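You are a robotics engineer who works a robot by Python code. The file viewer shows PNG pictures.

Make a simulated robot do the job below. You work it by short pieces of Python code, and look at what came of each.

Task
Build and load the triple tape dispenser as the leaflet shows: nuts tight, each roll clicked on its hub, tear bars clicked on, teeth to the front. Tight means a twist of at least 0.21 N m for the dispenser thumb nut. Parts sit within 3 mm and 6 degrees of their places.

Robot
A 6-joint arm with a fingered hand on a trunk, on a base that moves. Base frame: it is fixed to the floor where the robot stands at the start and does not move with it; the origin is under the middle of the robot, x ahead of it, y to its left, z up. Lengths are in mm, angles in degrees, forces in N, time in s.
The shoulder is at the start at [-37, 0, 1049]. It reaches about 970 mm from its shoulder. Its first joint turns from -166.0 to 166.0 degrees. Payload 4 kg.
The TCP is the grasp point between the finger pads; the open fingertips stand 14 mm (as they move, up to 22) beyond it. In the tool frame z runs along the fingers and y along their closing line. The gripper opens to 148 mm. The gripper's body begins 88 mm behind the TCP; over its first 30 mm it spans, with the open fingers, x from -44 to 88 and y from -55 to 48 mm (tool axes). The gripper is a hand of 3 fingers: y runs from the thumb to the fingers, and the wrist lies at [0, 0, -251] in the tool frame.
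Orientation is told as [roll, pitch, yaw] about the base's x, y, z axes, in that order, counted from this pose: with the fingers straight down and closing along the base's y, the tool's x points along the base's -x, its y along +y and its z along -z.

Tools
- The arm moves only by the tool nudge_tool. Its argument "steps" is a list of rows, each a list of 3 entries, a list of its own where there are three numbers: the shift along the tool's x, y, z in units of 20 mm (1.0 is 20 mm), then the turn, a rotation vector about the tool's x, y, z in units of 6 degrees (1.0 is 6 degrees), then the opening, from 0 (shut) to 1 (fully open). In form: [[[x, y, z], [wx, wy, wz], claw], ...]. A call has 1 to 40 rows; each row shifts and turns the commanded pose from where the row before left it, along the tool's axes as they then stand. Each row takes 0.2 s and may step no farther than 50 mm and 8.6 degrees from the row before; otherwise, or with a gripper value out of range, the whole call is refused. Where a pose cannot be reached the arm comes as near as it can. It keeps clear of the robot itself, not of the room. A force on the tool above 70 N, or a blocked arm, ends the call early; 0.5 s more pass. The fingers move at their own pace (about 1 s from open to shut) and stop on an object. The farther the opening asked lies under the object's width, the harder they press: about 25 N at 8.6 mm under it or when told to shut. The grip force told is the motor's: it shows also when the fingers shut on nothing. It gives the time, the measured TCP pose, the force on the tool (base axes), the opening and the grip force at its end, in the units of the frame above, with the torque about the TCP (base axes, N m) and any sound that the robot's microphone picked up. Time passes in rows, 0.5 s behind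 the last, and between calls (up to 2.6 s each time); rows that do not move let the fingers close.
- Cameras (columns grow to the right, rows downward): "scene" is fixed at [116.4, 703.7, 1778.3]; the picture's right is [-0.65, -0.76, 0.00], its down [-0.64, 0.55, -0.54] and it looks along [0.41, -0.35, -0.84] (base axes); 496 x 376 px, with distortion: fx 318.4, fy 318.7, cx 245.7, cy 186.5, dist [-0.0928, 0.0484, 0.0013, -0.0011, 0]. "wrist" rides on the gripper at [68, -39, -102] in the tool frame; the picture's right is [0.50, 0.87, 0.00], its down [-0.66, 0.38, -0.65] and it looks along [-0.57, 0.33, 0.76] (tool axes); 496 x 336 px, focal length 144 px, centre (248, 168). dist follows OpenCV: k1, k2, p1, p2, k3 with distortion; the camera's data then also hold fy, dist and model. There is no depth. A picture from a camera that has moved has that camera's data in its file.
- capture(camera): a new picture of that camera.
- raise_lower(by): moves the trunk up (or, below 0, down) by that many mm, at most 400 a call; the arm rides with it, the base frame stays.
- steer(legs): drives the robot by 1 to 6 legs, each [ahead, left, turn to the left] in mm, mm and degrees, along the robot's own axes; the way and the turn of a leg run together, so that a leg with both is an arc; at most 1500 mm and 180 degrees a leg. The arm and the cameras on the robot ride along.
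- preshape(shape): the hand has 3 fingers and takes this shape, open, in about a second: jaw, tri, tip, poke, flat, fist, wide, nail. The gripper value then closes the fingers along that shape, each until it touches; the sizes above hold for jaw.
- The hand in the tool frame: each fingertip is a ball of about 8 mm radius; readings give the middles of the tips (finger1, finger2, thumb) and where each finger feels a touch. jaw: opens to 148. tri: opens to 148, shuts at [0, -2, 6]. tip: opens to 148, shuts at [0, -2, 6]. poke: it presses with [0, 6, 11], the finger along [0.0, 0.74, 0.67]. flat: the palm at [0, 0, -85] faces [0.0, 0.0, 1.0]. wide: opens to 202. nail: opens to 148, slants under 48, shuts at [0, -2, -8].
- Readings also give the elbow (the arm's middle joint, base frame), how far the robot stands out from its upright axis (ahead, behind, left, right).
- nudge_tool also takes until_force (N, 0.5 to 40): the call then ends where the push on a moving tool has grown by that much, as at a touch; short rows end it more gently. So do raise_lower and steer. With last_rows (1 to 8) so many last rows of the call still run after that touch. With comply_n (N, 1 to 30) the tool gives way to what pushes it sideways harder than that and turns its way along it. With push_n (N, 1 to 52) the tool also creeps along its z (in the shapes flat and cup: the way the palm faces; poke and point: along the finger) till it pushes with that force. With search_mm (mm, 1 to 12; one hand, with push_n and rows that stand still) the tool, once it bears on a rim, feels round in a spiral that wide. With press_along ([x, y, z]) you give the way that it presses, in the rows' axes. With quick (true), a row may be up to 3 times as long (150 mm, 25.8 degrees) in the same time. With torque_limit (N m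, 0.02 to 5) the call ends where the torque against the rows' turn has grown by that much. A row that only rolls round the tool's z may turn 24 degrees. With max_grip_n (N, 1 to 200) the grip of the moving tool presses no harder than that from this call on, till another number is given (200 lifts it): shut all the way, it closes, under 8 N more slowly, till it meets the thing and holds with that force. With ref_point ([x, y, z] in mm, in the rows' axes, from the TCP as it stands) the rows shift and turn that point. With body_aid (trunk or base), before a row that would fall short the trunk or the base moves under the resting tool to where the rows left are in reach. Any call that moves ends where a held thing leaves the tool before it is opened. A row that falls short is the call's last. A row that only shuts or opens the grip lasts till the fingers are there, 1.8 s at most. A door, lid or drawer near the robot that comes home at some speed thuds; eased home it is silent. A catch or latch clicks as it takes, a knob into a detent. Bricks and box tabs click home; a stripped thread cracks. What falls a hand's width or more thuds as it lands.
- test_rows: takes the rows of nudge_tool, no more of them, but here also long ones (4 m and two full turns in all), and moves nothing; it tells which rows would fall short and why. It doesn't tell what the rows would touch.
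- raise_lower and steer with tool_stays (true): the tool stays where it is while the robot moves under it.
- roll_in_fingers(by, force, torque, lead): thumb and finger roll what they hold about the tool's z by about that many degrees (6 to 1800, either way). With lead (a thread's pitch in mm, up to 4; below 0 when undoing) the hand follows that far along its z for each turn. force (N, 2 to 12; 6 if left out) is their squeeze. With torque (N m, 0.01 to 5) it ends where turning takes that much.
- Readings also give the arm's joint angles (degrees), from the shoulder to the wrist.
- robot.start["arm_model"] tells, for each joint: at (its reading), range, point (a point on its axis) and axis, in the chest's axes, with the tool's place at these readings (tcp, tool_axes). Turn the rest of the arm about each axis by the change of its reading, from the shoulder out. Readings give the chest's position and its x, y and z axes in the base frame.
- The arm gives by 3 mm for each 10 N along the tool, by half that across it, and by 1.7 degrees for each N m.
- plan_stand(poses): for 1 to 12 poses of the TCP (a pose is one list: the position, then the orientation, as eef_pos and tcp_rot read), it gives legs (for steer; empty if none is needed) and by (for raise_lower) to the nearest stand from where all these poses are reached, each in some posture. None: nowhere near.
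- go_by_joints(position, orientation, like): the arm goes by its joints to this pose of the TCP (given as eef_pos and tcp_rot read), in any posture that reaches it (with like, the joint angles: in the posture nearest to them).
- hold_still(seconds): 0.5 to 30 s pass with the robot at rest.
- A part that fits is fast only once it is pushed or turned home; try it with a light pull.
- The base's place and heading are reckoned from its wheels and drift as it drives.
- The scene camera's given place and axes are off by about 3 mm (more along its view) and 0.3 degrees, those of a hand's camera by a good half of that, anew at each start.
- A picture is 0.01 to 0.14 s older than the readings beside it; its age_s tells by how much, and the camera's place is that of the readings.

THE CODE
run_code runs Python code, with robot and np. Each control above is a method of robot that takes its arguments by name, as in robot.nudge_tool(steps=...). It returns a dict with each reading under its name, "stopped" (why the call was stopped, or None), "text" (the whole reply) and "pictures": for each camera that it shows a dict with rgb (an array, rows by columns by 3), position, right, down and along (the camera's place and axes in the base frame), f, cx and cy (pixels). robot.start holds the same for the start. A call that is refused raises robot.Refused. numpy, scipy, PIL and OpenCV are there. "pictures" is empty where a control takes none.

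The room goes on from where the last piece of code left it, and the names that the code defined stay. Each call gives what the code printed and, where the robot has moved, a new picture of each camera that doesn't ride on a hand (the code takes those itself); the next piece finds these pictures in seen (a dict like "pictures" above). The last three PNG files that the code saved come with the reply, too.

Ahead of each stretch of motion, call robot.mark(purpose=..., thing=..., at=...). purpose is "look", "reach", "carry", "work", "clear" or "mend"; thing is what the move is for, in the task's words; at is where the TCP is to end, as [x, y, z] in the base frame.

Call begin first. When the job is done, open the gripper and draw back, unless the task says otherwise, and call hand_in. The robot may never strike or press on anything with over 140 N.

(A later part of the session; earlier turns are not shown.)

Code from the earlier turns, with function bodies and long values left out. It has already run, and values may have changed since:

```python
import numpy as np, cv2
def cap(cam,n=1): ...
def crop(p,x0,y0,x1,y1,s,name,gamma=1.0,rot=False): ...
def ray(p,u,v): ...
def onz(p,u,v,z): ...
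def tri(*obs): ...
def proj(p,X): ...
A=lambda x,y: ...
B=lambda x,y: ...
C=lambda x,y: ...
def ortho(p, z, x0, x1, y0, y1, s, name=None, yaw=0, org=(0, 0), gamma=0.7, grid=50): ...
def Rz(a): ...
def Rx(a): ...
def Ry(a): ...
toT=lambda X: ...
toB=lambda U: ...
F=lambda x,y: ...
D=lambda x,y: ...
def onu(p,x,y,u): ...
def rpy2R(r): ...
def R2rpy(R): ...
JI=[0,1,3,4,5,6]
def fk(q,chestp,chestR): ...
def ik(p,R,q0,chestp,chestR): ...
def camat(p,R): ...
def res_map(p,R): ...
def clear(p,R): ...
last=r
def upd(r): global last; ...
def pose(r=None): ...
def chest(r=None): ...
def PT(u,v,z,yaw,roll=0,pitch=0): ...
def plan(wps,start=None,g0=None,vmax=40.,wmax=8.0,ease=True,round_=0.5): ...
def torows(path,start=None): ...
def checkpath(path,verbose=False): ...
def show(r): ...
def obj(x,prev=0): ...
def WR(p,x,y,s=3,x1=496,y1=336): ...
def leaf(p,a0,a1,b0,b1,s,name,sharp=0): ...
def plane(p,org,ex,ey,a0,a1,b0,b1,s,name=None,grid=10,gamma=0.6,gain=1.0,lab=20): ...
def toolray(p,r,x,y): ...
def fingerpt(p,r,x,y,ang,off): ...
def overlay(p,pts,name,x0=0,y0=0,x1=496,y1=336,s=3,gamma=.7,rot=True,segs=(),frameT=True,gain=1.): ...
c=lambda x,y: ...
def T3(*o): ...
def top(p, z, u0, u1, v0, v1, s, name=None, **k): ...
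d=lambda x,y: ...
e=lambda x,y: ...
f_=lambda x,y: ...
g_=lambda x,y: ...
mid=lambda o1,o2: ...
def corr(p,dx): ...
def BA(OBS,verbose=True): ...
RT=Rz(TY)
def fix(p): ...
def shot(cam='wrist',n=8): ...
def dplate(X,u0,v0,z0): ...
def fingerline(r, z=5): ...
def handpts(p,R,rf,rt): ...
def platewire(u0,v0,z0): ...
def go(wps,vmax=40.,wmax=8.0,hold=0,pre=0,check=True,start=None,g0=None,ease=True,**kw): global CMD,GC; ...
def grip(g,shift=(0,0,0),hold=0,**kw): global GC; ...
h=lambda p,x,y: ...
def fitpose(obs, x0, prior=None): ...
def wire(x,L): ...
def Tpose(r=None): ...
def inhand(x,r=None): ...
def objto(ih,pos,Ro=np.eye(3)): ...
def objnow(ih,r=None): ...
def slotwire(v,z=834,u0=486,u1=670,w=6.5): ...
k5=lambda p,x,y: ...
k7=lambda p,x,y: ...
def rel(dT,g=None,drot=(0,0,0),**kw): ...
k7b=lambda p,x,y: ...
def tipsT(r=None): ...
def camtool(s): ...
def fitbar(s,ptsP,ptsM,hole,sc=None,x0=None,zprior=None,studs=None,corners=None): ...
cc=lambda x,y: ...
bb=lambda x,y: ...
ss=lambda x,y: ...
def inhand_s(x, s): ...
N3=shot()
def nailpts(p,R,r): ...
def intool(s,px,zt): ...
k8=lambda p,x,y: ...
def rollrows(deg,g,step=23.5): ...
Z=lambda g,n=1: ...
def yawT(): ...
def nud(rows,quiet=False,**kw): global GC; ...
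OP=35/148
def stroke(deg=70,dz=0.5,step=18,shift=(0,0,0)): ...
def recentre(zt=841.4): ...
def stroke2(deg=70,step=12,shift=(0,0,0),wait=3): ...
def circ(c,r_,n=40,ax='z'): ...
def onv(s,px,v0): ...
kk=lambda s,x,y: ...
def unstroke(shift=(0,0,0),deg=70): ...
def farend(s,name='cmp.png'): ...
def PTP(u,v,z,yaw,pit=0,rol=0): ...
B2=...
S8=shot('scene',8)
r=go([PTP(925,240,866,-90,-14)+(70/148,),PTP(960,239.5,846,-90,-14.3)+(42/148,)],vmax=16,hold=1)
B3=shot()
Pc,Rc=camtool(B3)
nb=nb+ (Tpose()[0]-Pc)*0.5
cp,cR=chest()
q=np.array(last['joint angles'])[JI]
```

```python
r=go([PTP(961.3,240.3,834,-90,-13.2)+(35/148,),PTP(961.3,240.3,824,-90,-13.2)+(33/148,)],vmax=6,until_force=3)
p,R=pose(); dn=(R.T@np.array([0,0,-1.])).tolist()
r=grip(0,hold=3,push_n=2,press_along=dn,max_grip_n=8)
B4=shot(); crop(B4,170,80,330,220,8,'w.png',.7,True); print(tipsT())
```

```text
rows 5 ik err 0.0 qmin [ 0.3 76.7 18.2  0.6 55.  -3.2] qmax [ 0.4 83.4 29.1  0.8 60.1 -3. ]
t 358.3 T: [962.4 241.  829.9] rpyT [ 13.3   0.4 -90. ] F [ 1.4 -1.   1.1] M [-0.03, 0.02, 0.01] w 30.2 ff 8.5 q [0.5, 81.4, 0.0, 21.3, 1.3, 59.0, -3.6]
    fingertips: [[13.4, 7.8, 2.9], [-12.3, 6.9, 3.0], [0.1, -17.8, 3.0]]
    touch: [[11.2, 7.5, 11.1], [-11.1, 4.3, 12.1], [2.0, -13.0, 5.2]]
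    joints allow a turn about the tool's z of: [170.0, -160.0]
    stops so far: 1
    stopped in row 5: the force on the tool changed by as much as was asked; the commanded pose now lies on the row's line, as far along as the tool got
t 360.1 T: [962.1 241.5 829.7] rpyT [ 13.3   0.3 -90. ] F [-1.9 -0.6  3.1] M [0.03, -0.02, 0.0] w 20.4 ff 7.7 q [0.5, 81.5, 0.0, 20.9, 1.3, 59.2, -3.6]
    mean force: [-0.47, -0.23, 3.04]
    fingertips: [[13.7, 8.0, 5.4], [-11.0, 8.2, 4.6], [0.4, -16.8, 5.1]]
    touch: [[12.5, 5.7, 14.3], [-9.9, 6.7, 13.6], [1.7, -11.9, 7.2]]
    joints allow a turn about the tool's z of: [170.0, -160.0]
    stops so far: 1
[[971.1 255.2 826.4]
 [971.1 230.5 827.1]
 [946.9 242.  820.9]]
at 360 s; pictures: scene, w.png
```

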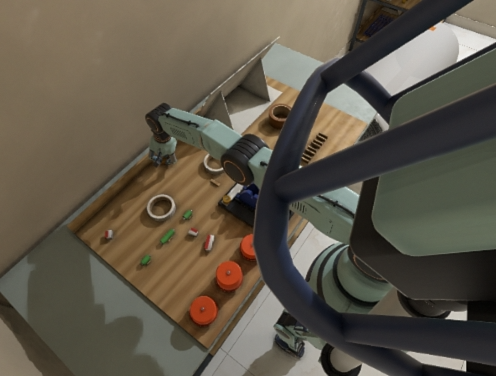

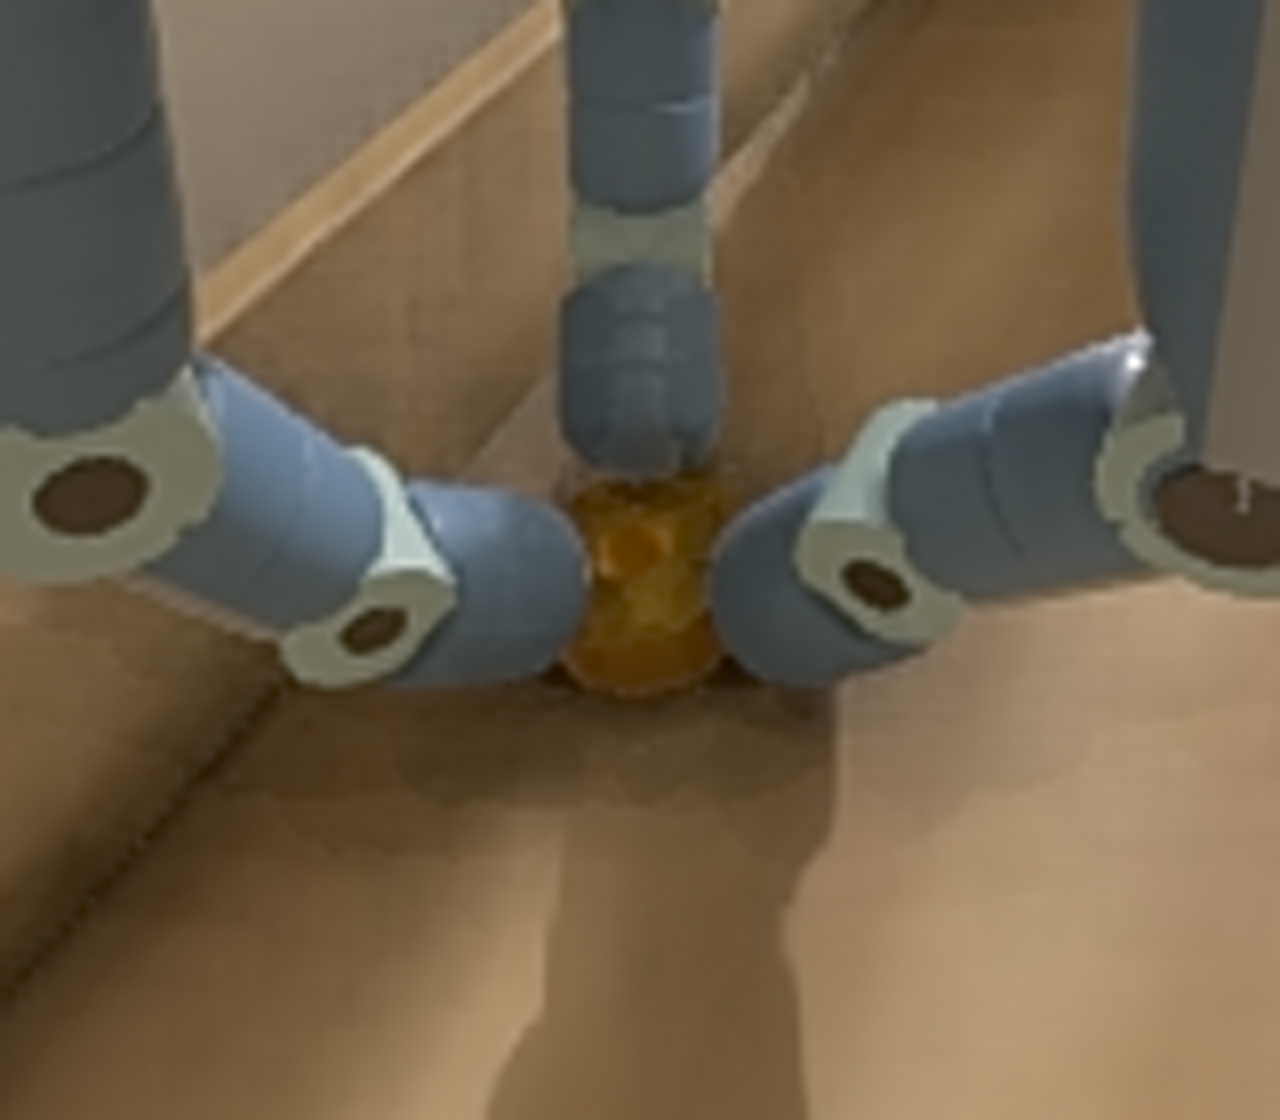

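```python
robot.mark(purpose='work',thing='second thumb nut: slide it within reach',at=toB(Tpose()[0]+[-78,0,0]).tolist())
p,R=pose(); dn=(R.T@np.array([0,0,-1.])).tolist()
mk=lambda ss:[[(R.T@toB([-s_,0,0])/20).tolist(),[0,0,0],0] for s_ in ss]
r=nud(mk((0,1,3,5,6,5)),push_n=5,press_along=dn)
B5=shot(); crop(B5,170,80,330,220,8,'w.png',.7,True); print(tipsT())
```

```text
t 361.8 T: [943.6 241.7 829.3] rpyT [ 13.6   0.4 -89.9] F [2.5 0.7 4.7] M [0.07, -0.13, -0.02] w 19.7 ff 8.1 q [0.6, 72.3, 0.0, 40.5, 1.6, 48.4, -4.0]
    fingertips: [[13.2, 9.6, 5.9], [-13.6, 9.4, 5.2], [0.3, -16.0, 5.3]]
    touch: [[13.6, 6.2, 13.6], [-9.7, 9.3, 12.8], [1.1, -10.8, 7.9]]
    joints allow a turn about the tool's z of: [170.0, -160.0]
    stops so far: 1
[[954.3 255.  825.9]
 [954.  228.2 826.4]
 [929.3 242.  820.4]]
at 362 s; pictures: scene, w.png
```

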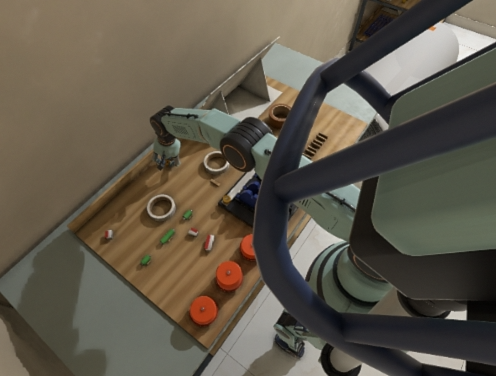

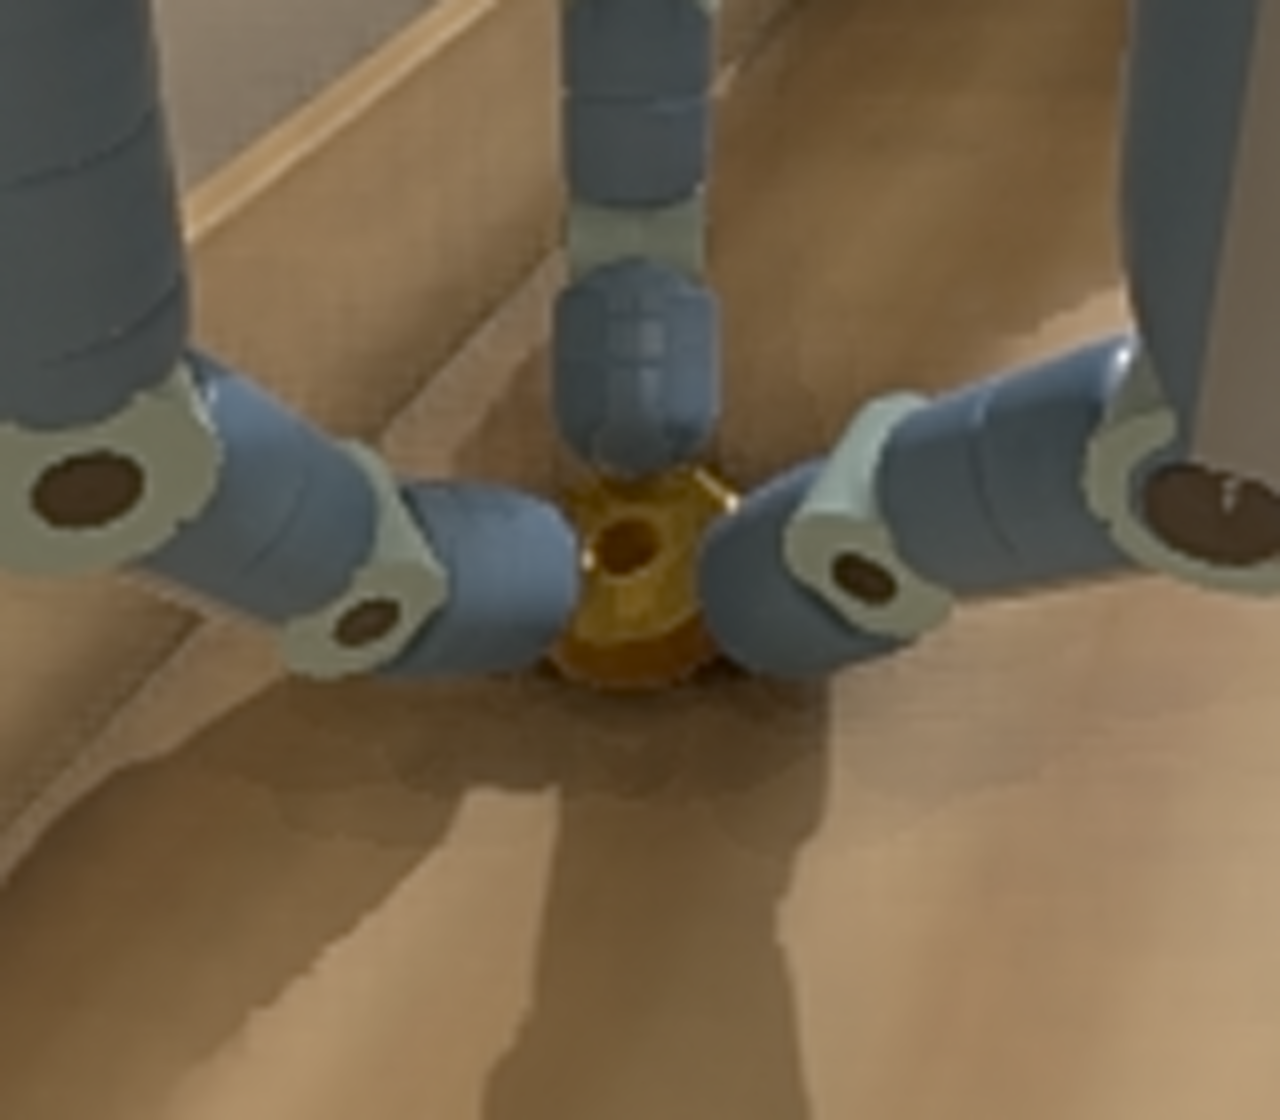

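```python
p,R=pose(); dn=(R.T@np.array([0,0,-1.])).tolist()
r=nud(mk((2,5,8,9,9,9,7,4)),push_n=5,press_along=dn)
pT,RTt=Tpose(); nb=pT+RTt@np.array([0,-1.5,11]); print(nb)
robot.mark(purpose='reach',thing='second thumb nut',at=toB([nb[0],nb[1],823]).tolist())
r=go([rel([0,0,4],30/148),PTP(nb[0]-1,nb[1],835,-80,-5)+(44/148,),PTP(nb[0]-1,nb[1],831,-74,0)+(44/148,)],vmax=5,wmax=7,hold=1)
B6=shot(); crop(B6,170,80,330,220,8,'w.png',.7,True); print(tipsT())
```

```text
t 363.7 T: [889.6 241.  830.7] rpyT [ 13.7   0.2 -89.9] F [ 3.4 -0.2  3.9] M [0.05, -0.09, -0.02] w 19.7 ff 7.9 q [0.7, 61.4, 0.0, 64.6, 1.7, 35.3, -4.6]
    fingertips: [[13.2, 9.6, 5.9], [-13.6, 9.4, 5.2], [-0.7, -15.5, 4.5]]
    touch: [[13.9, 5.8, 13.4], [-10.4, 8.3, 13.8], [1.2, -10.7, 7.6]]
    joints allow a turn about the tool's z of: [170.0, -160.0]
    stops so far: 1
[890.7 241.1 819.7]
rows 5 ik err 0.0 qmin [  0.3  61.1  36.8   0.   35.3 -18.9] qmax [ 0.7 73.5 64.8  1.8 64.6 -4.7]
t 365.1 T: [889.7 239.8 828.6] rpyT [ -0.6   0.4 -74. ] F [0.1 0.6 0.5] M [-0.01, 0.01, 0.01] w 45.0 ff 0.0 q [0.5, 74.0, 0.0, 36.1, 0.1, 65.5, -19.2]
    fingertips: [[25.5, 14.8, 5.8], [-25.8, 15.3, 5.4], [-0.1, -30.1, 6.0]]
    joints allow a turn about the tool's z of: [190.0, -150.0]
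    stops so far: 1
[[896.8 268.4 822.8]
 [911.5 219.2 822.9]
 [860.7 231.4 822.9]]
at 365 s; pictures: scene, w.png
```

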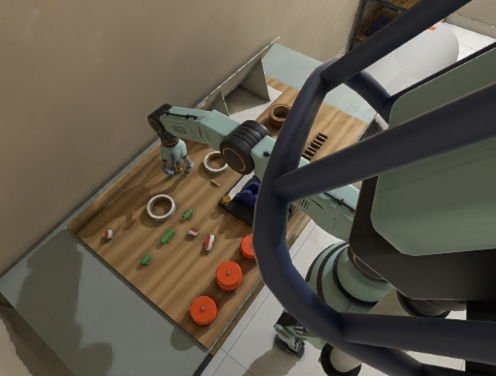

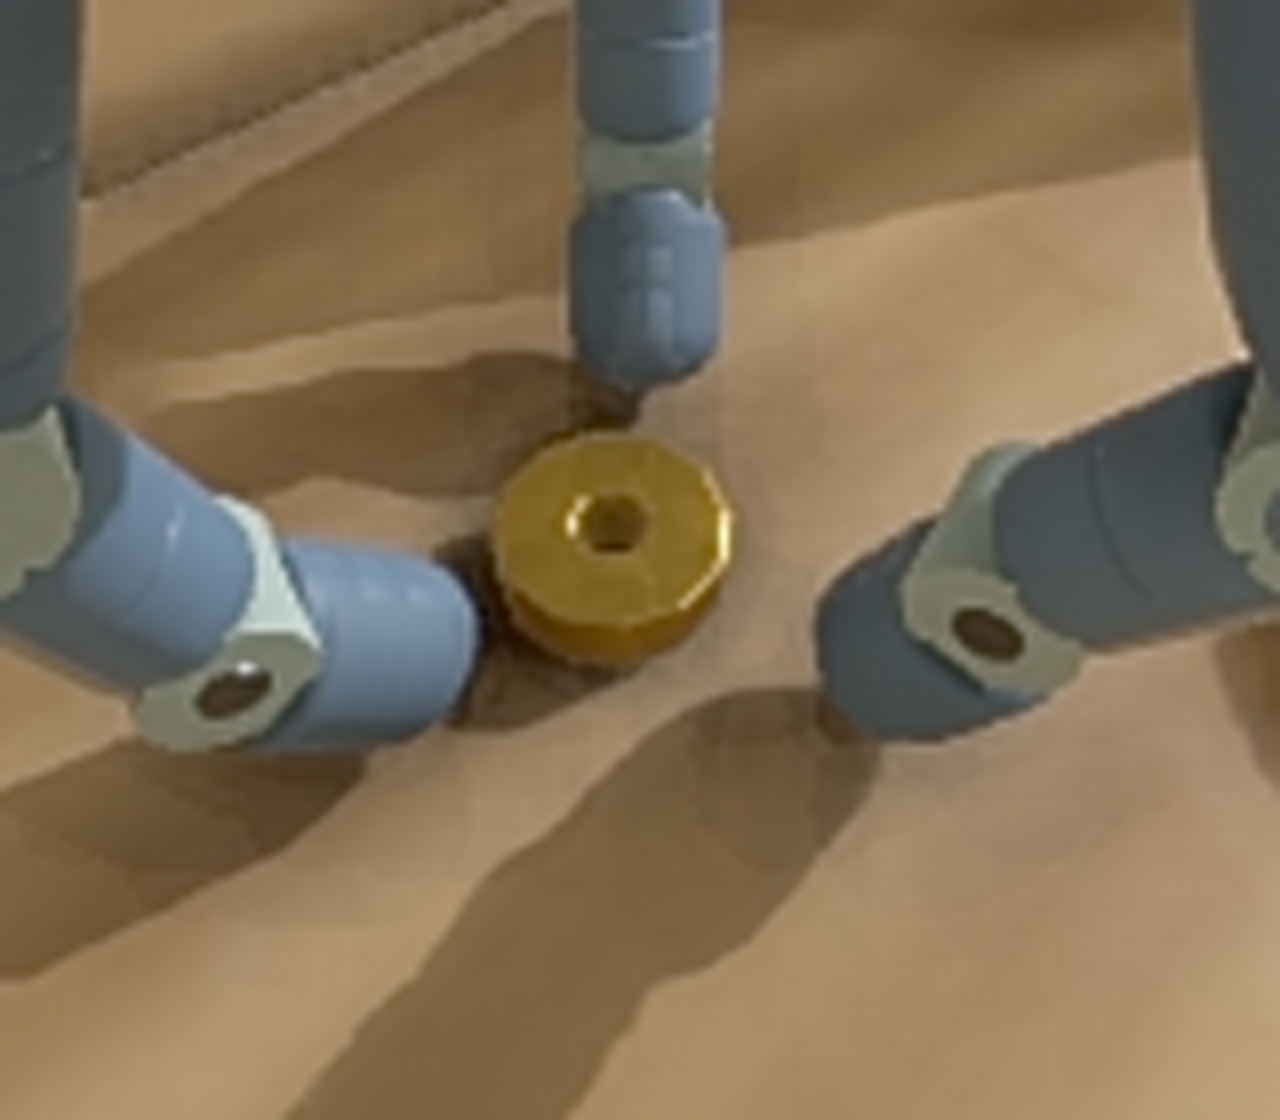

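```python
nb=toT(onz(*k8(B6,612,524),819)); Pc,Rc=camtool(B6); print(nb,Pc)
d_=nb-(Pc+Rc@np.array([0,-0.5,0])); print(d_)
pT=Tpose()[0]
r=go([PTP(pT[0]+d_[0],pT[1]+d_[1],826,-74)+(44/148,),PTP(pT[0]+d_[0],pT[1]+d_[1],820,-74)+(44/148,)],vmax=4,until_force=2.5)
r=grip(0,hold=4,push_n=2,max_grip_n=12)
B7=shot(); crop(B7,170,80,330,220,8,'w.png',.7,True); print(tipsT())
```

```text
[891.4 241.3 819. ] [887.9 240.1 828.6]
[ 4.   1.4 -9.6]
rows 4 ik err 0.0 qmin [  0.3  75.3  32.8   0.   65.8 -19. ] qmax [  0.4  76.3  33.5   0.2  66.5 -18.9]
t 366.5 T: [894.2 243.1 824.4] rpyT [  0.2  -0.3 -73.9] F [ 1.  -0.1  1. ] M [0.01, 0.02, 0.01] w 45.1 ff 0.1 q [0.2, 74.6, 0.0, 35.5, -0.3, 64.5, -18.7]
    fingertips: [[26.1, 14.7, 5.0], [-25.8, 15.3, 5.4], [-0.1, -30.1, 6.0]]
    joints allow a turn about the tool's z of: [190.0, -150.0]
    stops so far: 1
    stopped in row 4: the force on the tool changed by as much as was asked; the commanded pose now lies on the row's line, as far along as the tool got
t 368.6 T: [894.1 243.  823.9] rpyT [  0.2  -0.5 -73.9] F [-0.1  0.   1.4] M [-0.02, 0.07, -0.02] w 24.6 ff 12.2 q [0.2, 74.8, 0.0, 35.3, -0.3, 64.5, -18.7]
    mean force: [-0.43, -0.39, 1.06]
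    fingertips: [[16.8, 10.1, 4.8], [-15.6, 10.2, 4.6], [-0.7, -18.2, 4.6]]
    touch: [[12.7, 5.5, 5.0], [-11.3, 6.1, 5.3], [-0.3, -14.2, 6.6]]
    joints allow a turn about the tool's z of: [190.0, -150.0]
    stops so far: 1
[[899.2 261.9 819. ]
 [908.3 230.8 819.5]
 [876.9 237.2 819.2]]
at 369 s; pictures: scene, w.png
```

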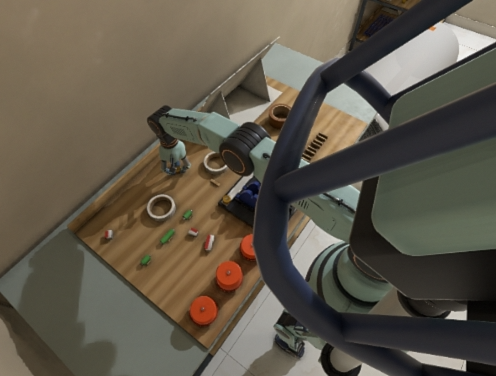

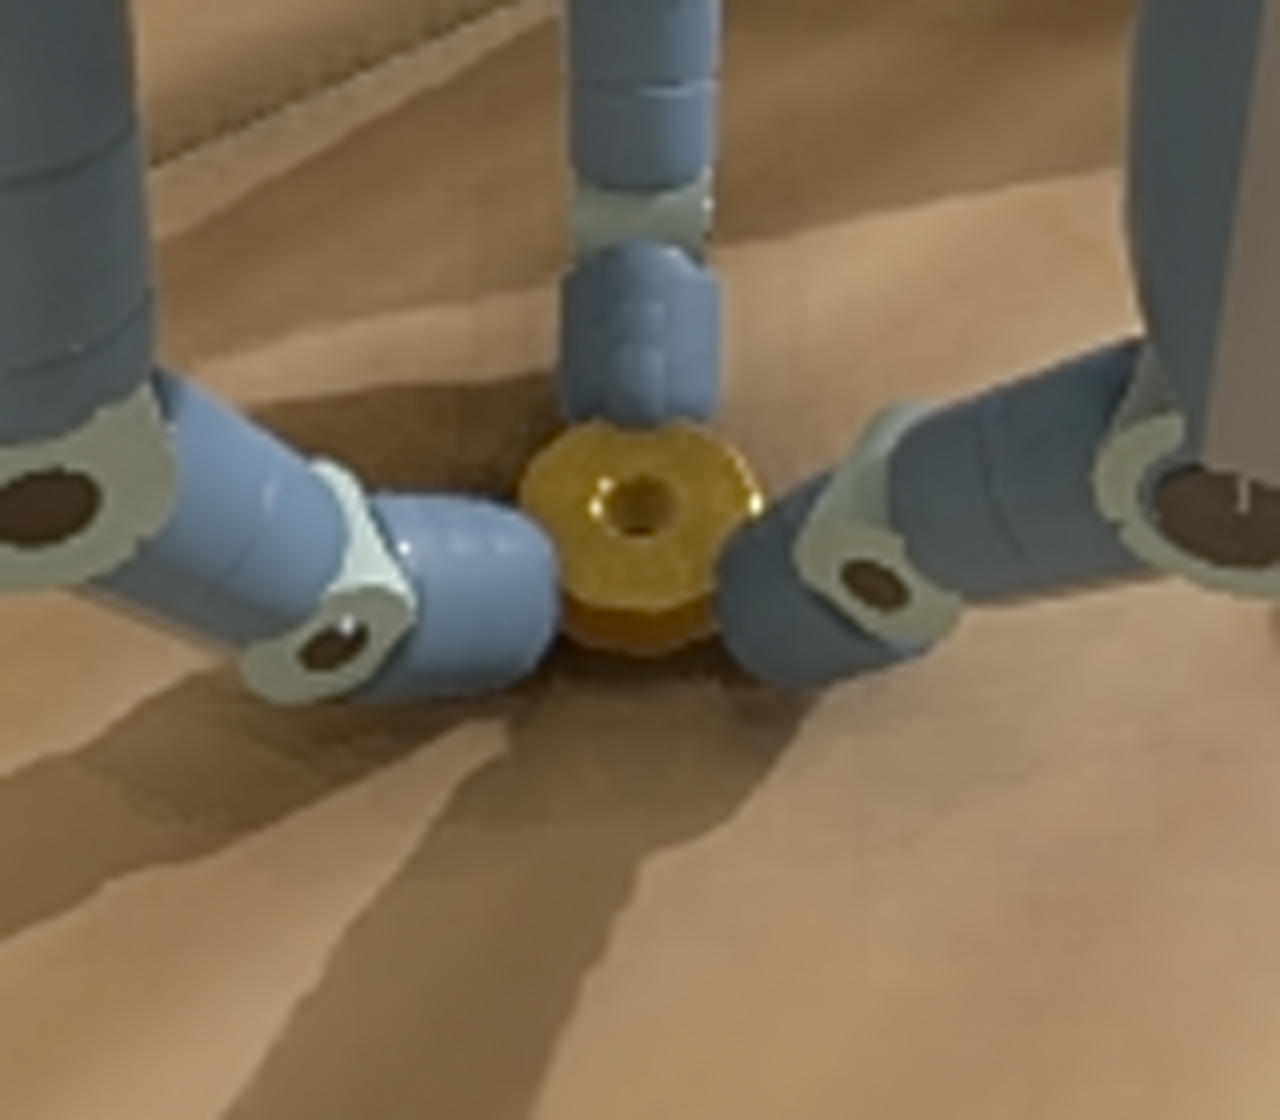

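```python
def jawpts(p,R,r):
    out=[]
    L=np.array([(r,5.5),(r+15.5,-12),(52+(r-20)*0.5,-43),(42,-85)])
    for ang in (30,150,270):
        e_=np.array([np.cos(np.radians(ang)),np.sin(np.radians(ang)),0])
        for i,rad in enumerate((9.5,9.5,11.5)):
            for s in np.linspace(0,1,8):
                q=L[i]*(1-s)+L[i+1]*s; out.append((p+R@(e_*q[0]+[0,0,q[1]]),rad))
    out.append((p+R@np.array([70,-40,-105]),20)); return out
Pc,Rc=camtool(B6)
overlay(B6,[],'w.png',100,0,400,230,5,segs=[[q for q,_ in jawpts(Pc,Rc,30)[i*24:(i+1)*24]] for i in range(3)])
for st_,vp in (((651,19.4),59.5),((652,249.3),208.7)):
    print([(yw,round(min(dplate(q,573.6,vp,826)-rad for q,rad in jawpts(np.array([*st_,856.5]),rpy2R([0,0,yw]),26)))) for yw in range(-180,1,10)])
```

```text
[(-180, 9), (-170, 10), (-160, 9), (-150, 3), (-140, -2), (-130, -6), (-120, -4), (-110, 4), (-100, 13), (-90, 11), (-80, 10), (-70, 10), (-60, 9), (-50, 10), (-40, 9), (-30, 3), (-20, -2), (-10, -6), (0, -4)]
[(-180, -4), (-170, -5), (-160, -1), (-150, 4), (-140, 10), (-130, 10), (-120, 10), (-110, 10), (-100, 10), (-90, 11), (-80, 13), (-70, 4), (-60, -4), (-50, -5), (-40, -1), (-30, 4), (-20, 10), (-10, 10), (0, 10)]
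at 369 s; pictures: w.png
```

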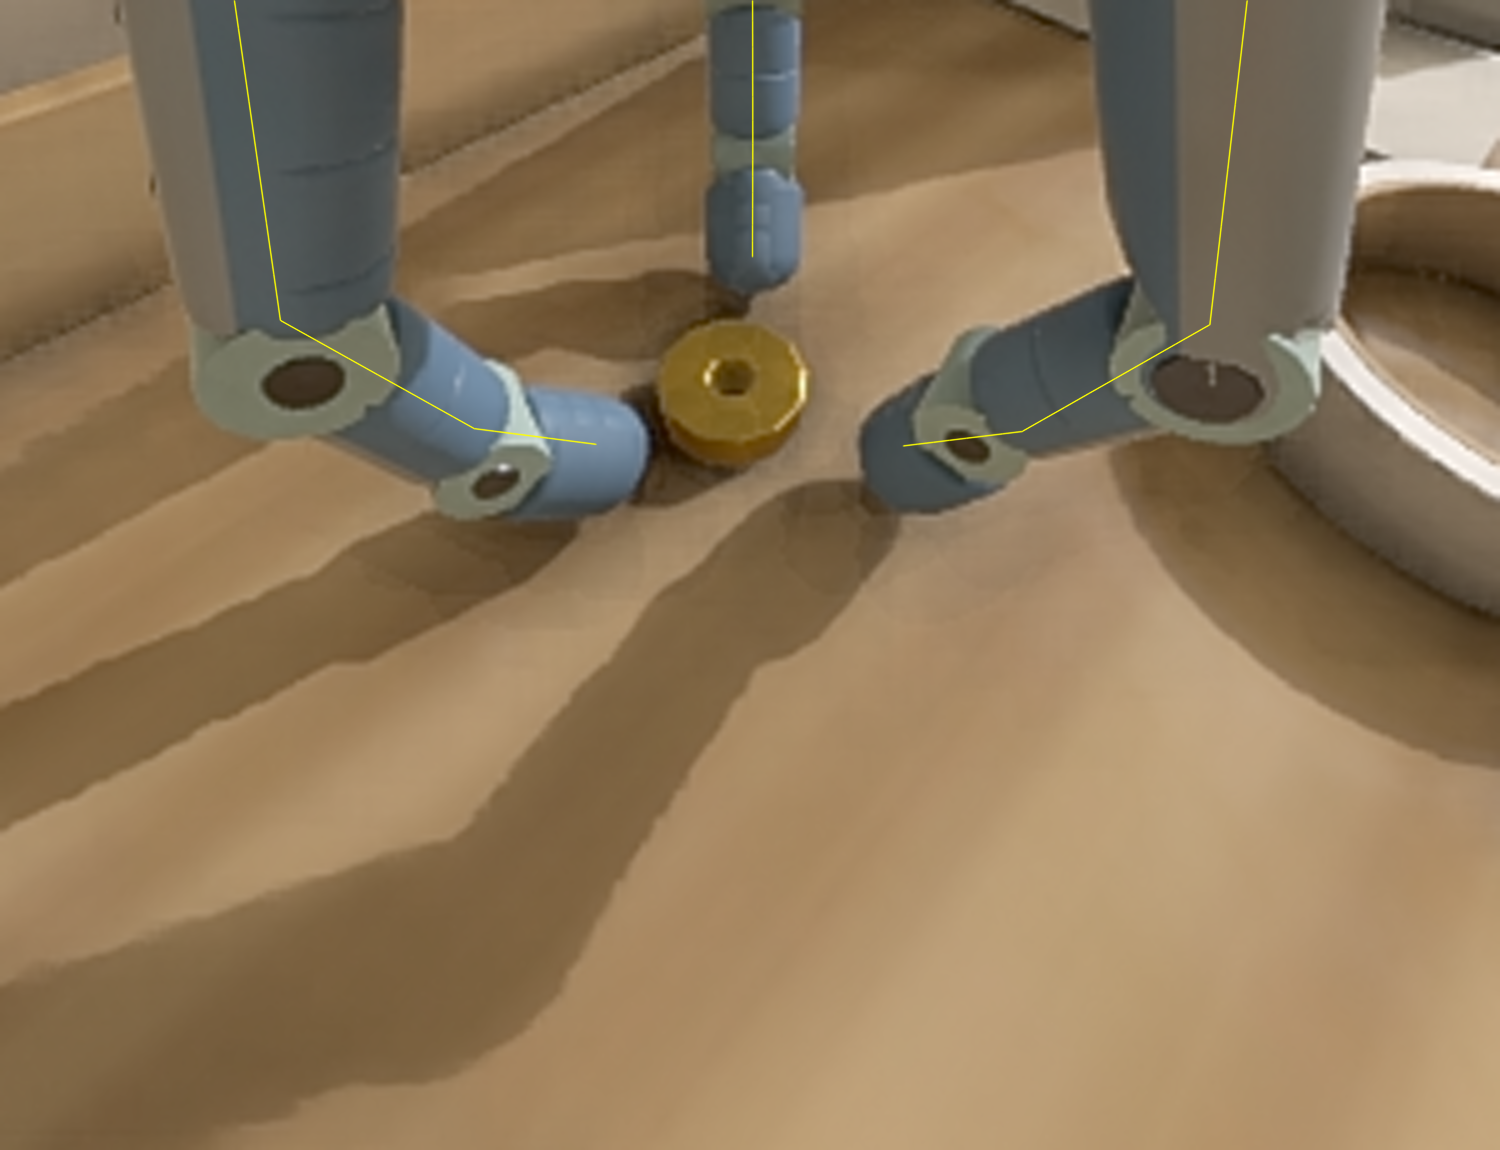

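```python
robot.mark(purpose='carry',thing='second thumb nut onto the right stud',at=toB([651,19.4,860]).tolist())
pT=Tpose()[0]
r=go([PTP(pT[0]-1,pT[1],pT[2]+14,-74),PTP(865,235,875,-70),PTP(740,165,915,-52),PTP(668,50,918,-35),PTP(651,19.4,900,-31)],vmax=38,hold=1)
B8=shot(); crop(B8,200,95,300,185,13,'w.png',.7,True)
```

```text
rows 12 ik err 0.0 qmin [  0.2  37.8  36.    0.   37.7 -91. ] qmax [ 26.5  72.9  98.    3.7  65.9 -19.2]
t 371.4 T: [651.5  17.5 898.6] rpyT [  0.3   0.5 -31. ] F [0.7 0.3 0.3] M [0.01, -0.0, 0.02] w 24.3 ff 11.6 q [27.0, 39.9, 0.0, 97.6, 4.3, 38.4, -91.8]
    fingertips: [[16.8, 10.1, 4.8], [-16.2, 8.8, 4.8], [-0.7, -18.2, 4.6]]
    touch: [[13.2, 6.5, 4.5], [-12.4, 6.5, 5.6], [-0.3, -13.7, 5.5]]
    joints allow a turn about the tool's z of: [260.0, -80.0]
    stops so far: 1
at 371 s; pictures: scene, w.png
```

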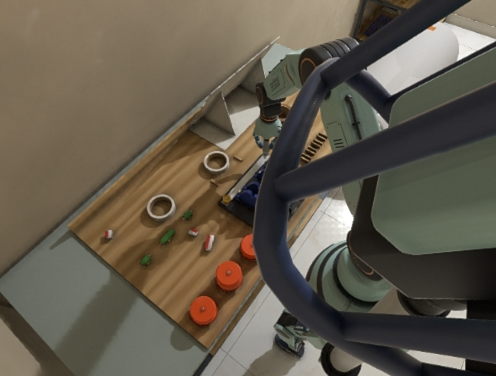

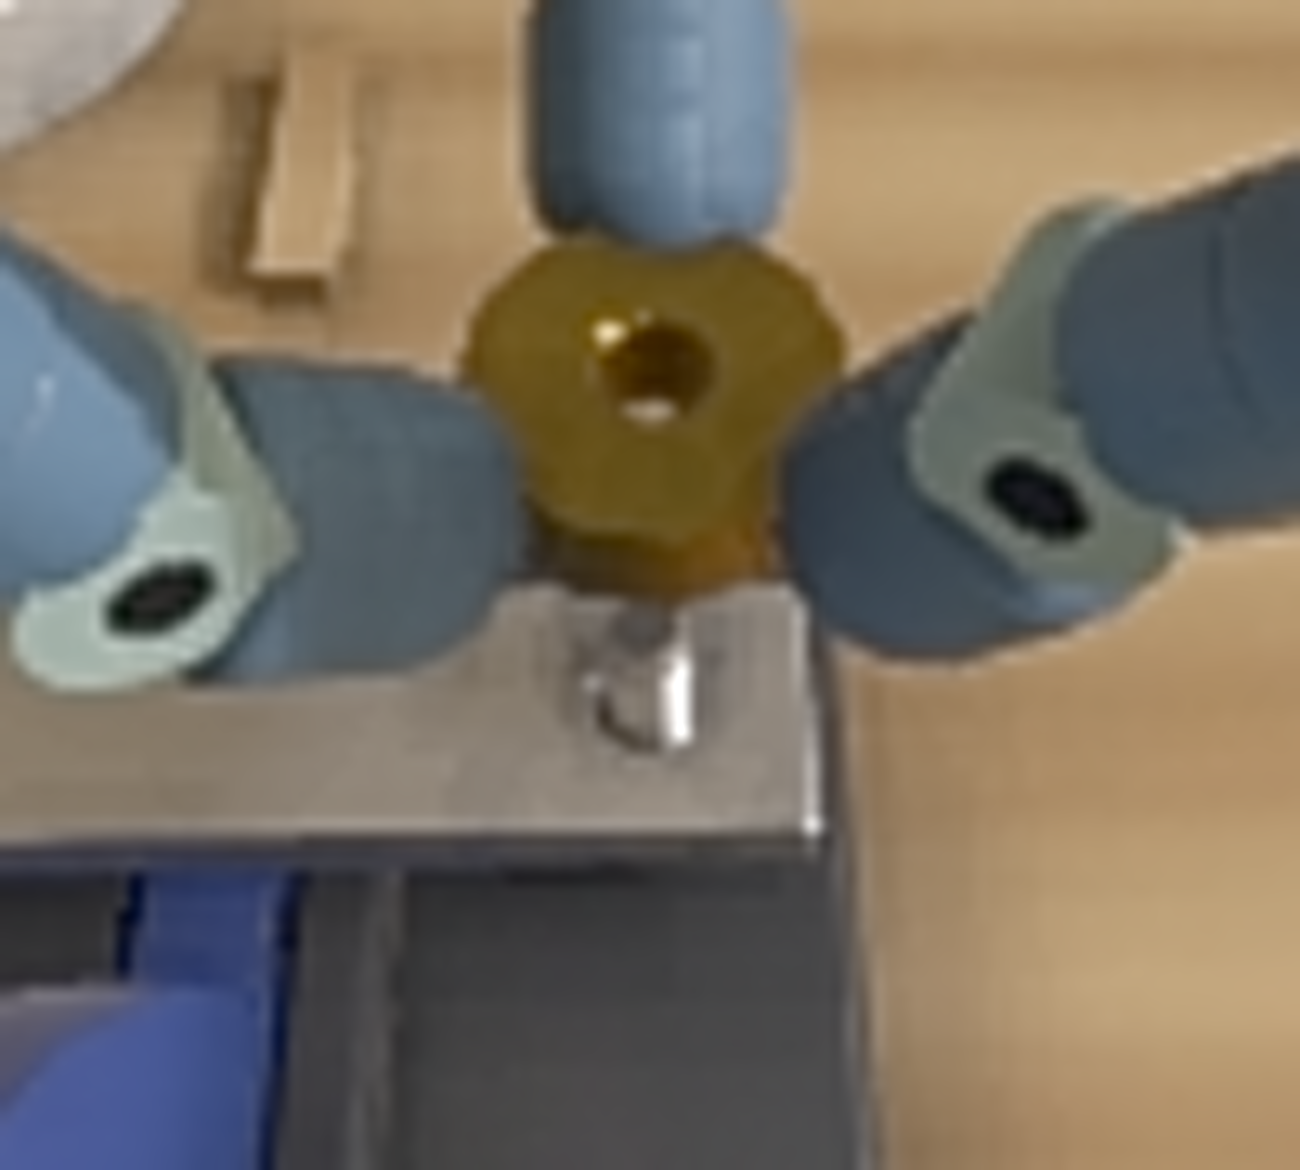

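```python
k13=lambda s,x,y: WR(s,x,y,13,300,185)
Pc,Rc=camtool(B8); print(Pc)
P7,R7=camtool(B7); zt=P7[2]-819; print('nut top in tool (B7)',zt, intool(B7,k8(B7,640,508),4.8))
for zt in (4,5,6):
    h_=intool(B8,k13(B8,656,370),zt); l_=intool(B8,k13(B8,463,368),zt); r_=intool(B8,k13(B8,847,368),zt)
    print(zt,h_,np.linalg.norm(l_-r_),Pc+Rc@h_)
for zs in (855,856,857): print('stud',toT(onz(*k13(B8,646,622),zs)))
for zs in (841,842): print('hole',toT(onz(*k13(B8,646,705),zs)))
h3=intool(N3,WR(N3,320,177,10,280,185),-10); P3,R3=camtool(N3); print('A',P3+R3@h3,toT(onz(*WR(N3,397,175,20,270,150),856)),np.linalg.norm(intool(N3,WR(N3,155,172,10,280,185),-10)-intool(N3,WR(N3,490,172,10,280,185),-10)))
```

```text
[651.   16.4 898.5]
nut top in tool (B7) 4.682469055862725 [-0.5  0.4  4.8]
4 [-0.3 -0.2  4. ] 26.81482384218051 [651.1  16.1 894.5]
5 [-0.9  0.1  5. ] 27.06822853421152 [651.8  16.1 893.5]
6 [-1.5  0.5  6. ] 27.321633226242533 [652.6  16.1 892.5]
stud [653.1  17.5 855. ]
stud [652.5  17.4 856. ]
stud [652.   17.4 857. ]
hole [652.2  17.7 841. ]
hole [651.7  17.7 842. ]
A [649.7 246.4 893.9] [651.4 249.4 856. ] 28.149682674034427
at 371 s; pictures: none, as the robot has not moved
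```

```python
r=go([rel([0.6,1.4,-20]),rel([0.6,1.4,-43])],vmax=8,until_force=3)
B9=shot(); crop(B9,200,95,300,185,13,'w.png',.7,True)
```

```text
rows 7 ik err 0.0 qmin [ 26.5  40.6  96.7   4.3  34.2 -91.8] qmax [ 26.8  45.1  97.2   4.6  38.1 -91.6]
t 373.9 T: [652.6  19.8 860.1] rpyT [  0.1   0.4 -31.1] F [0.2 0.4 1. ] M [0.01, 0.01, 0.03] w 24.6 ff 12.4 q [26.5, 44.4, 0.0, 97.0, 4.3, 34.5, -91.4]
    fingertips: [[16.6, 8.9, 4.7], [-16.2, 8.8, 4.8], [0.5, -18.4, 5.4]]
    touch: [[12.9, 5.0, 4.2], [-12.4, 5.2, 4.5], [0.2, -12.9, 5.2]]
    joints allow a turn about the tool's z of: [260.0, -80.0]
    stops so far: 1
    stopped in row 7: the force on the tool changed by as much as was asked; the commanded pose now lies on the row's line, as far along as the tool got
at 374 s; pictures: scene, w.png
```

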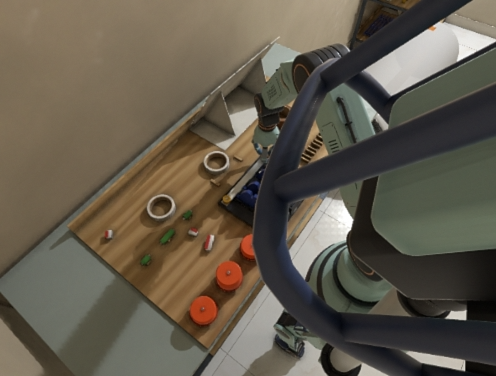

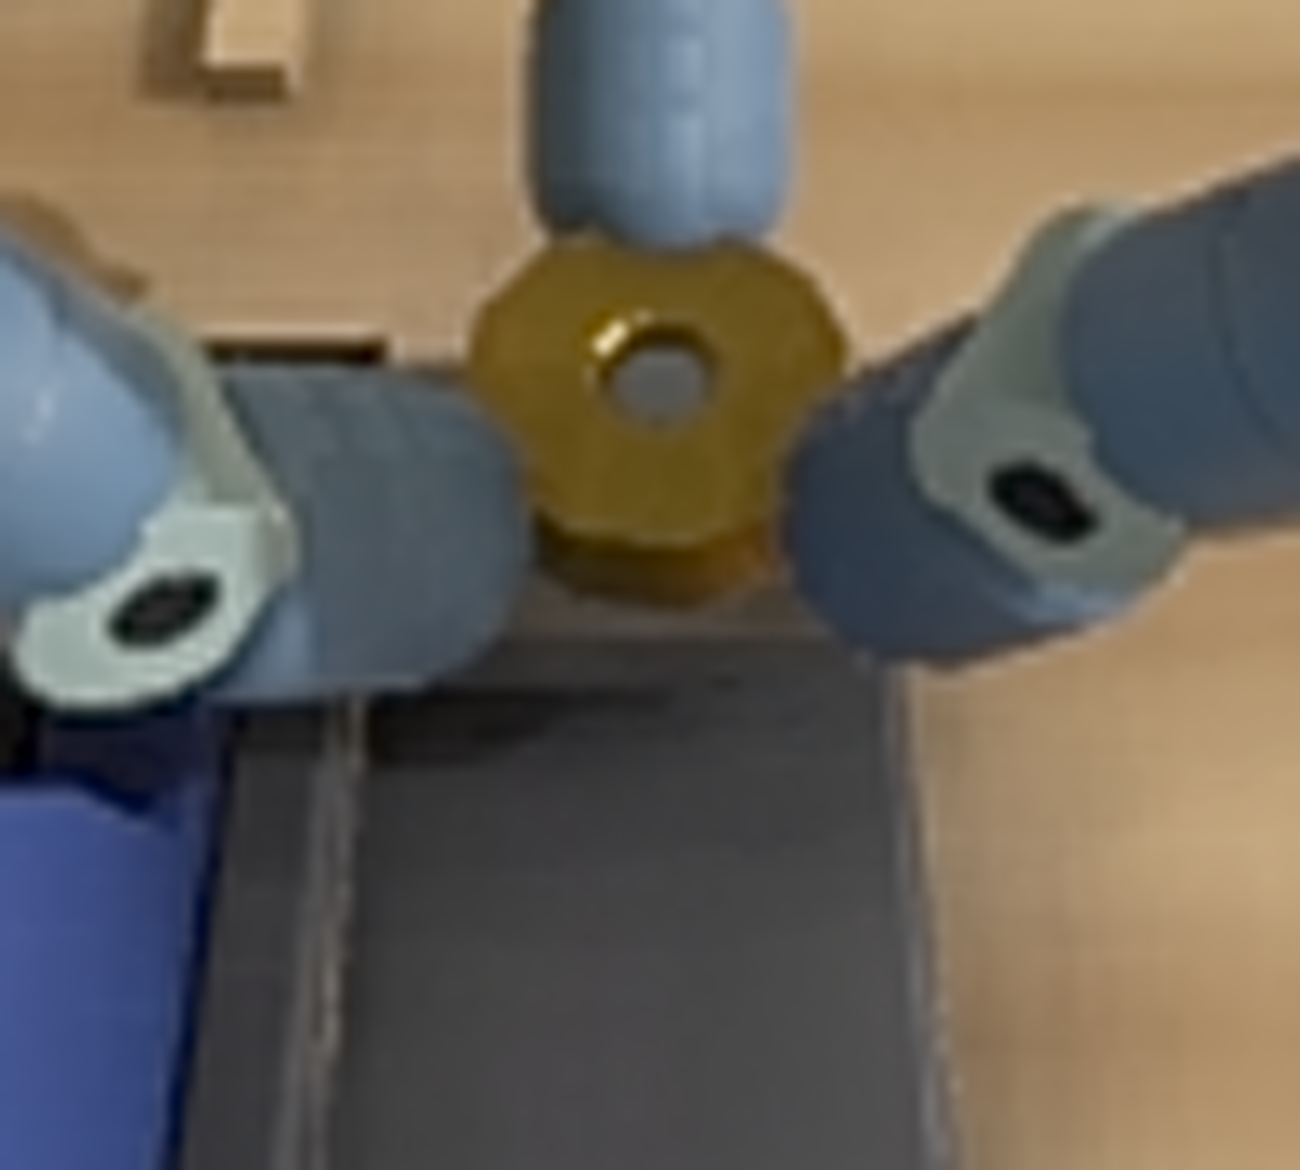

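```python
robot.mark(purpose='work',thing='second thumb nut: screw it down on the right stud',at=toB([652,19.6,856.5]).tolist())
r=nud(rollrows(78,0,10),push_n=2,torque_limit=0.15)
print(yawT())
if not r['stopped']:
    def st3(shift=(0,0,0),deg=78,wait=2,step=16):
        back=rollrows(-deg,OP,20); fw=rollrows(deg,0,step)
        back[0][0]=[shift[0]/20,shift[1]/20,shift[2]/20]
        return Z(OP)+back+Z(0,wait)+fw
    r=nud(st3(recentre(859.2))+st3((0,0,.25))+st3((0,0,.25)),torque_limit=0.15,max_grip_n=14)
B10=shot(); crop(B10,100,60,400,290,5,'w.png',.7,True)
```

```text
t 376.0 T: [652.8  19.1 859.5] rpyT [  -0.2    0.2 -109. ] F [2.  1.  1.8] M [0.02, 0.01, 0.0] w 24.6 ff 12.3 q [26.5, 44.4, 0.0, 97.1, 4.4, 34.3, -13.6]
    fingertips: [[16.6, 8.9, 4.7], [-16.2, 8.8, 4.8], [-0.2, -17.7, 4.5]]
    touch: [[13.0, 5.0, 5.0], [-13.7, 4.5, 4.6], [0.4, -13.0, 5.1]]
    joints allow a turn about the tool's z of: [180.0, -160.0]
    stops so far: 1
-108.99999999999999
t 388.4 T: [651.9  18.9 857.5] rpyT [  -0.1    0.2 -108.8] F [-0.1 -0.3  0.1] M [0.0, 0.02, 0.04] w 21.7 ff 9.6 q [26.5, 44.5, 0.0, 97.3, 4.5, 33.9, -13.9]
    fingertips: [[16.3, 8.7, 6.6], [-15.9, 10.1, 5.0], [0.1, -17.5, 6.3]]
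    touch: [[12.9, 5.6, 6.1], [-11.9, 6.6, 5.9], [0.1, -13.1, 6.3]]
    joints allow a turn about the tool's z of: [180.0, -160.0]
    stops so far: 1
at 388 s; pictures: scene, w.png
```

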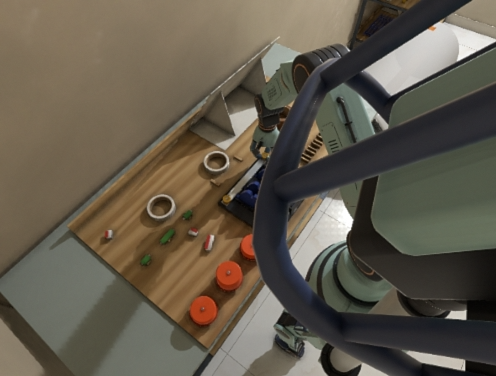

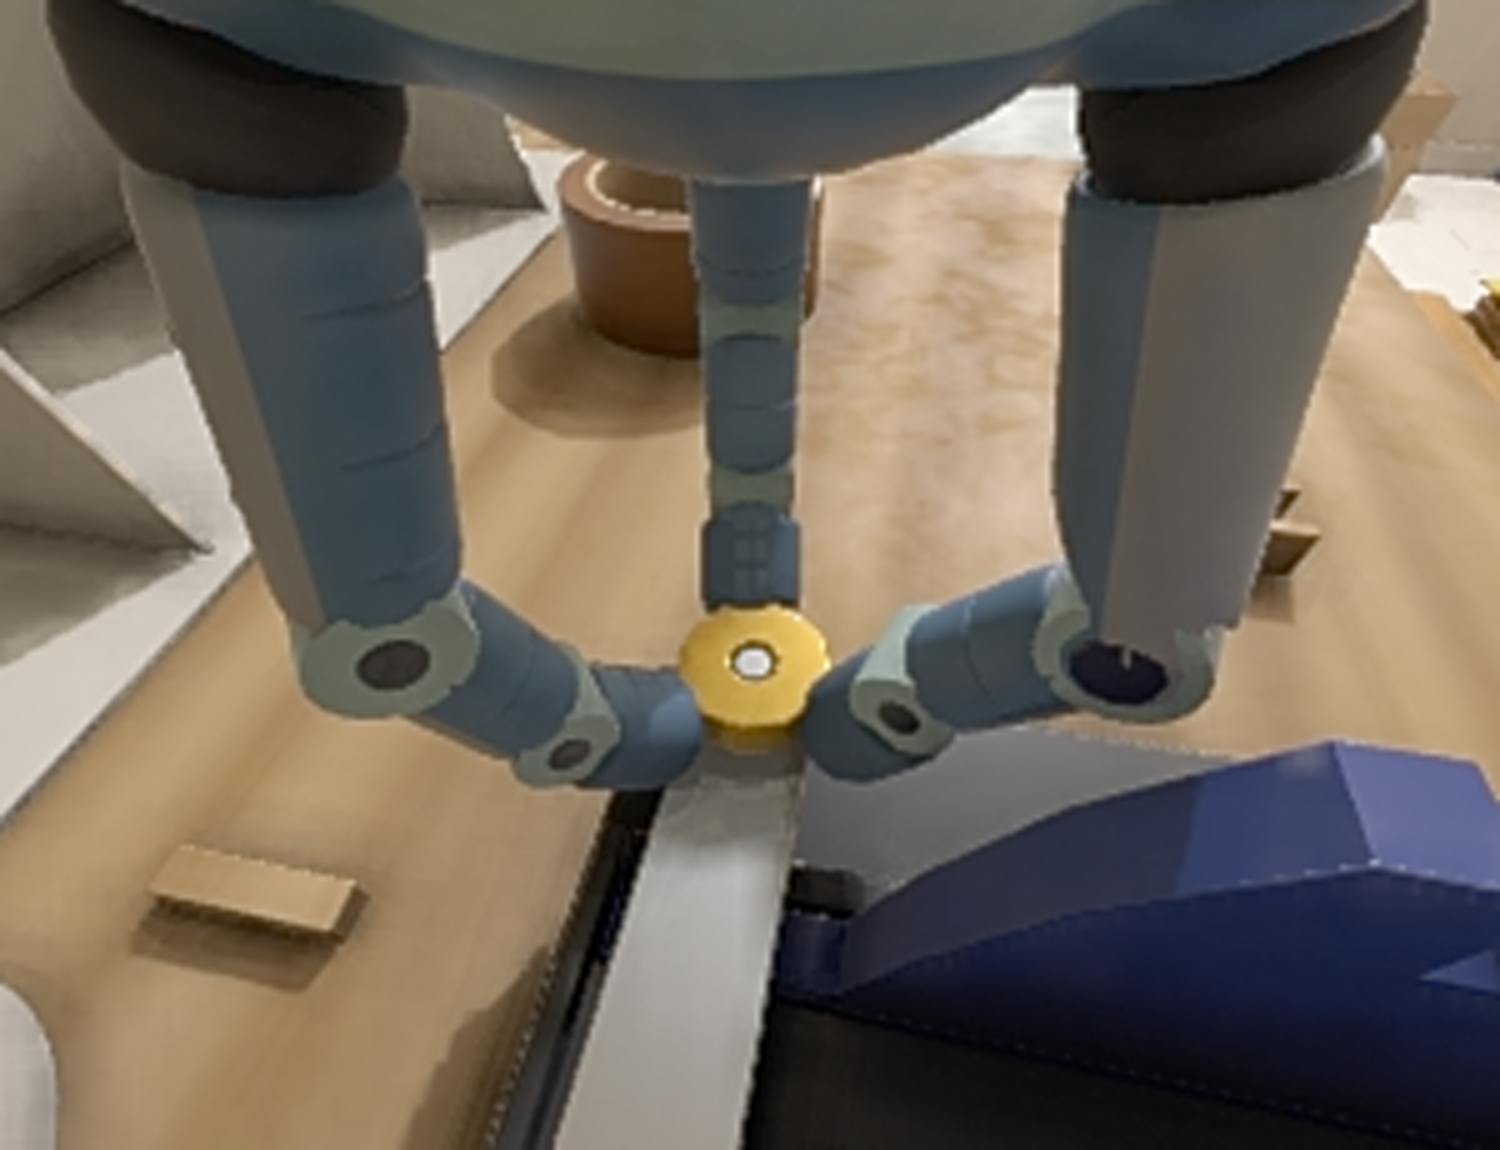

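```python
for k_ in range(3):
    r=nud(st3(recentre(857.0))+st3()+st3(),torque_limit=0.15,max_grip_n=16)
    if r['stopped']: break
B11=shot(); crop(B11,200,95,300,185,13,'w.png',.7,True)
```

```text
t 400.9 T: [651.8  18.7 857.3] rpyT [  -0.4    0.  -109. ] F [ 0.3  0.3 -0.4] M [0.02, 0.01, 0.04] w 21.9 ff 11.3 q [26.4, 44.6, 0.0, 97.0, 4.0, 34.2, -13.2]
    fingertips: [[15.3, 9.6, 6.2], [-15.9, 10.1, 5.0], [0.1, -17.5, 6.3]]
    touch: [[12.0, 6.4, 5.6], [-12.5, 6.0, 5.5], [0.0, -13.5, 5.1]]
    joints allow a turn about the tool's z of: [180.0, -160.0]
    stops so far: 1
t 413.4 T: [653.   19.3 856.5] rpyT [  -0.3   -0.3 -109.2] F [ 1.4 -2.6 -0.3] M [-0.05, -0.02, 0.07] w 22.9 ff 16.5 q [26.3, 44.5, 0.0, 97.2, 3.7, 34.0, -12.7]
    fingertips: [[15.9, 9.2, 5.3], [-15.0, 10.4, 5.7], [-0.6, -17.7, 4.5]]
    touch: [[12.0, 6.3, 5.2], [-10.3, 6.5, 6.1], [0.2, -13.4, 5.1]]
    joints allow a turn about the tool's z of: [180.0, -160.0]
    stops so far: 1
t 425.4 T: [653.2  19.1 856.9] rpyT [  -0.1    0.1 -109.1] F [ 1.  -2.7  1.4] M [-0.03, -0.02, 0.02] w 24.2 ff 15.7 q [26.4, 44.4, 0.0, 97.3, 4.1, 33.8, -13.2]
    fingertips: [[15.9, 9.2, 5.3], [-15.1, 9.4, 4.8], [0.2, -18.6, 5.2]]
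    touch: [[12.3, 5.1, 5.0], [-11.3, 5.4, 4.6], [0.5, -14.7, 5.0]]
    joints allow a turn about the tool's z of: [180.0, -160.0]
    stops so far: 1
at 425 s; pictures: scene, w.png
```

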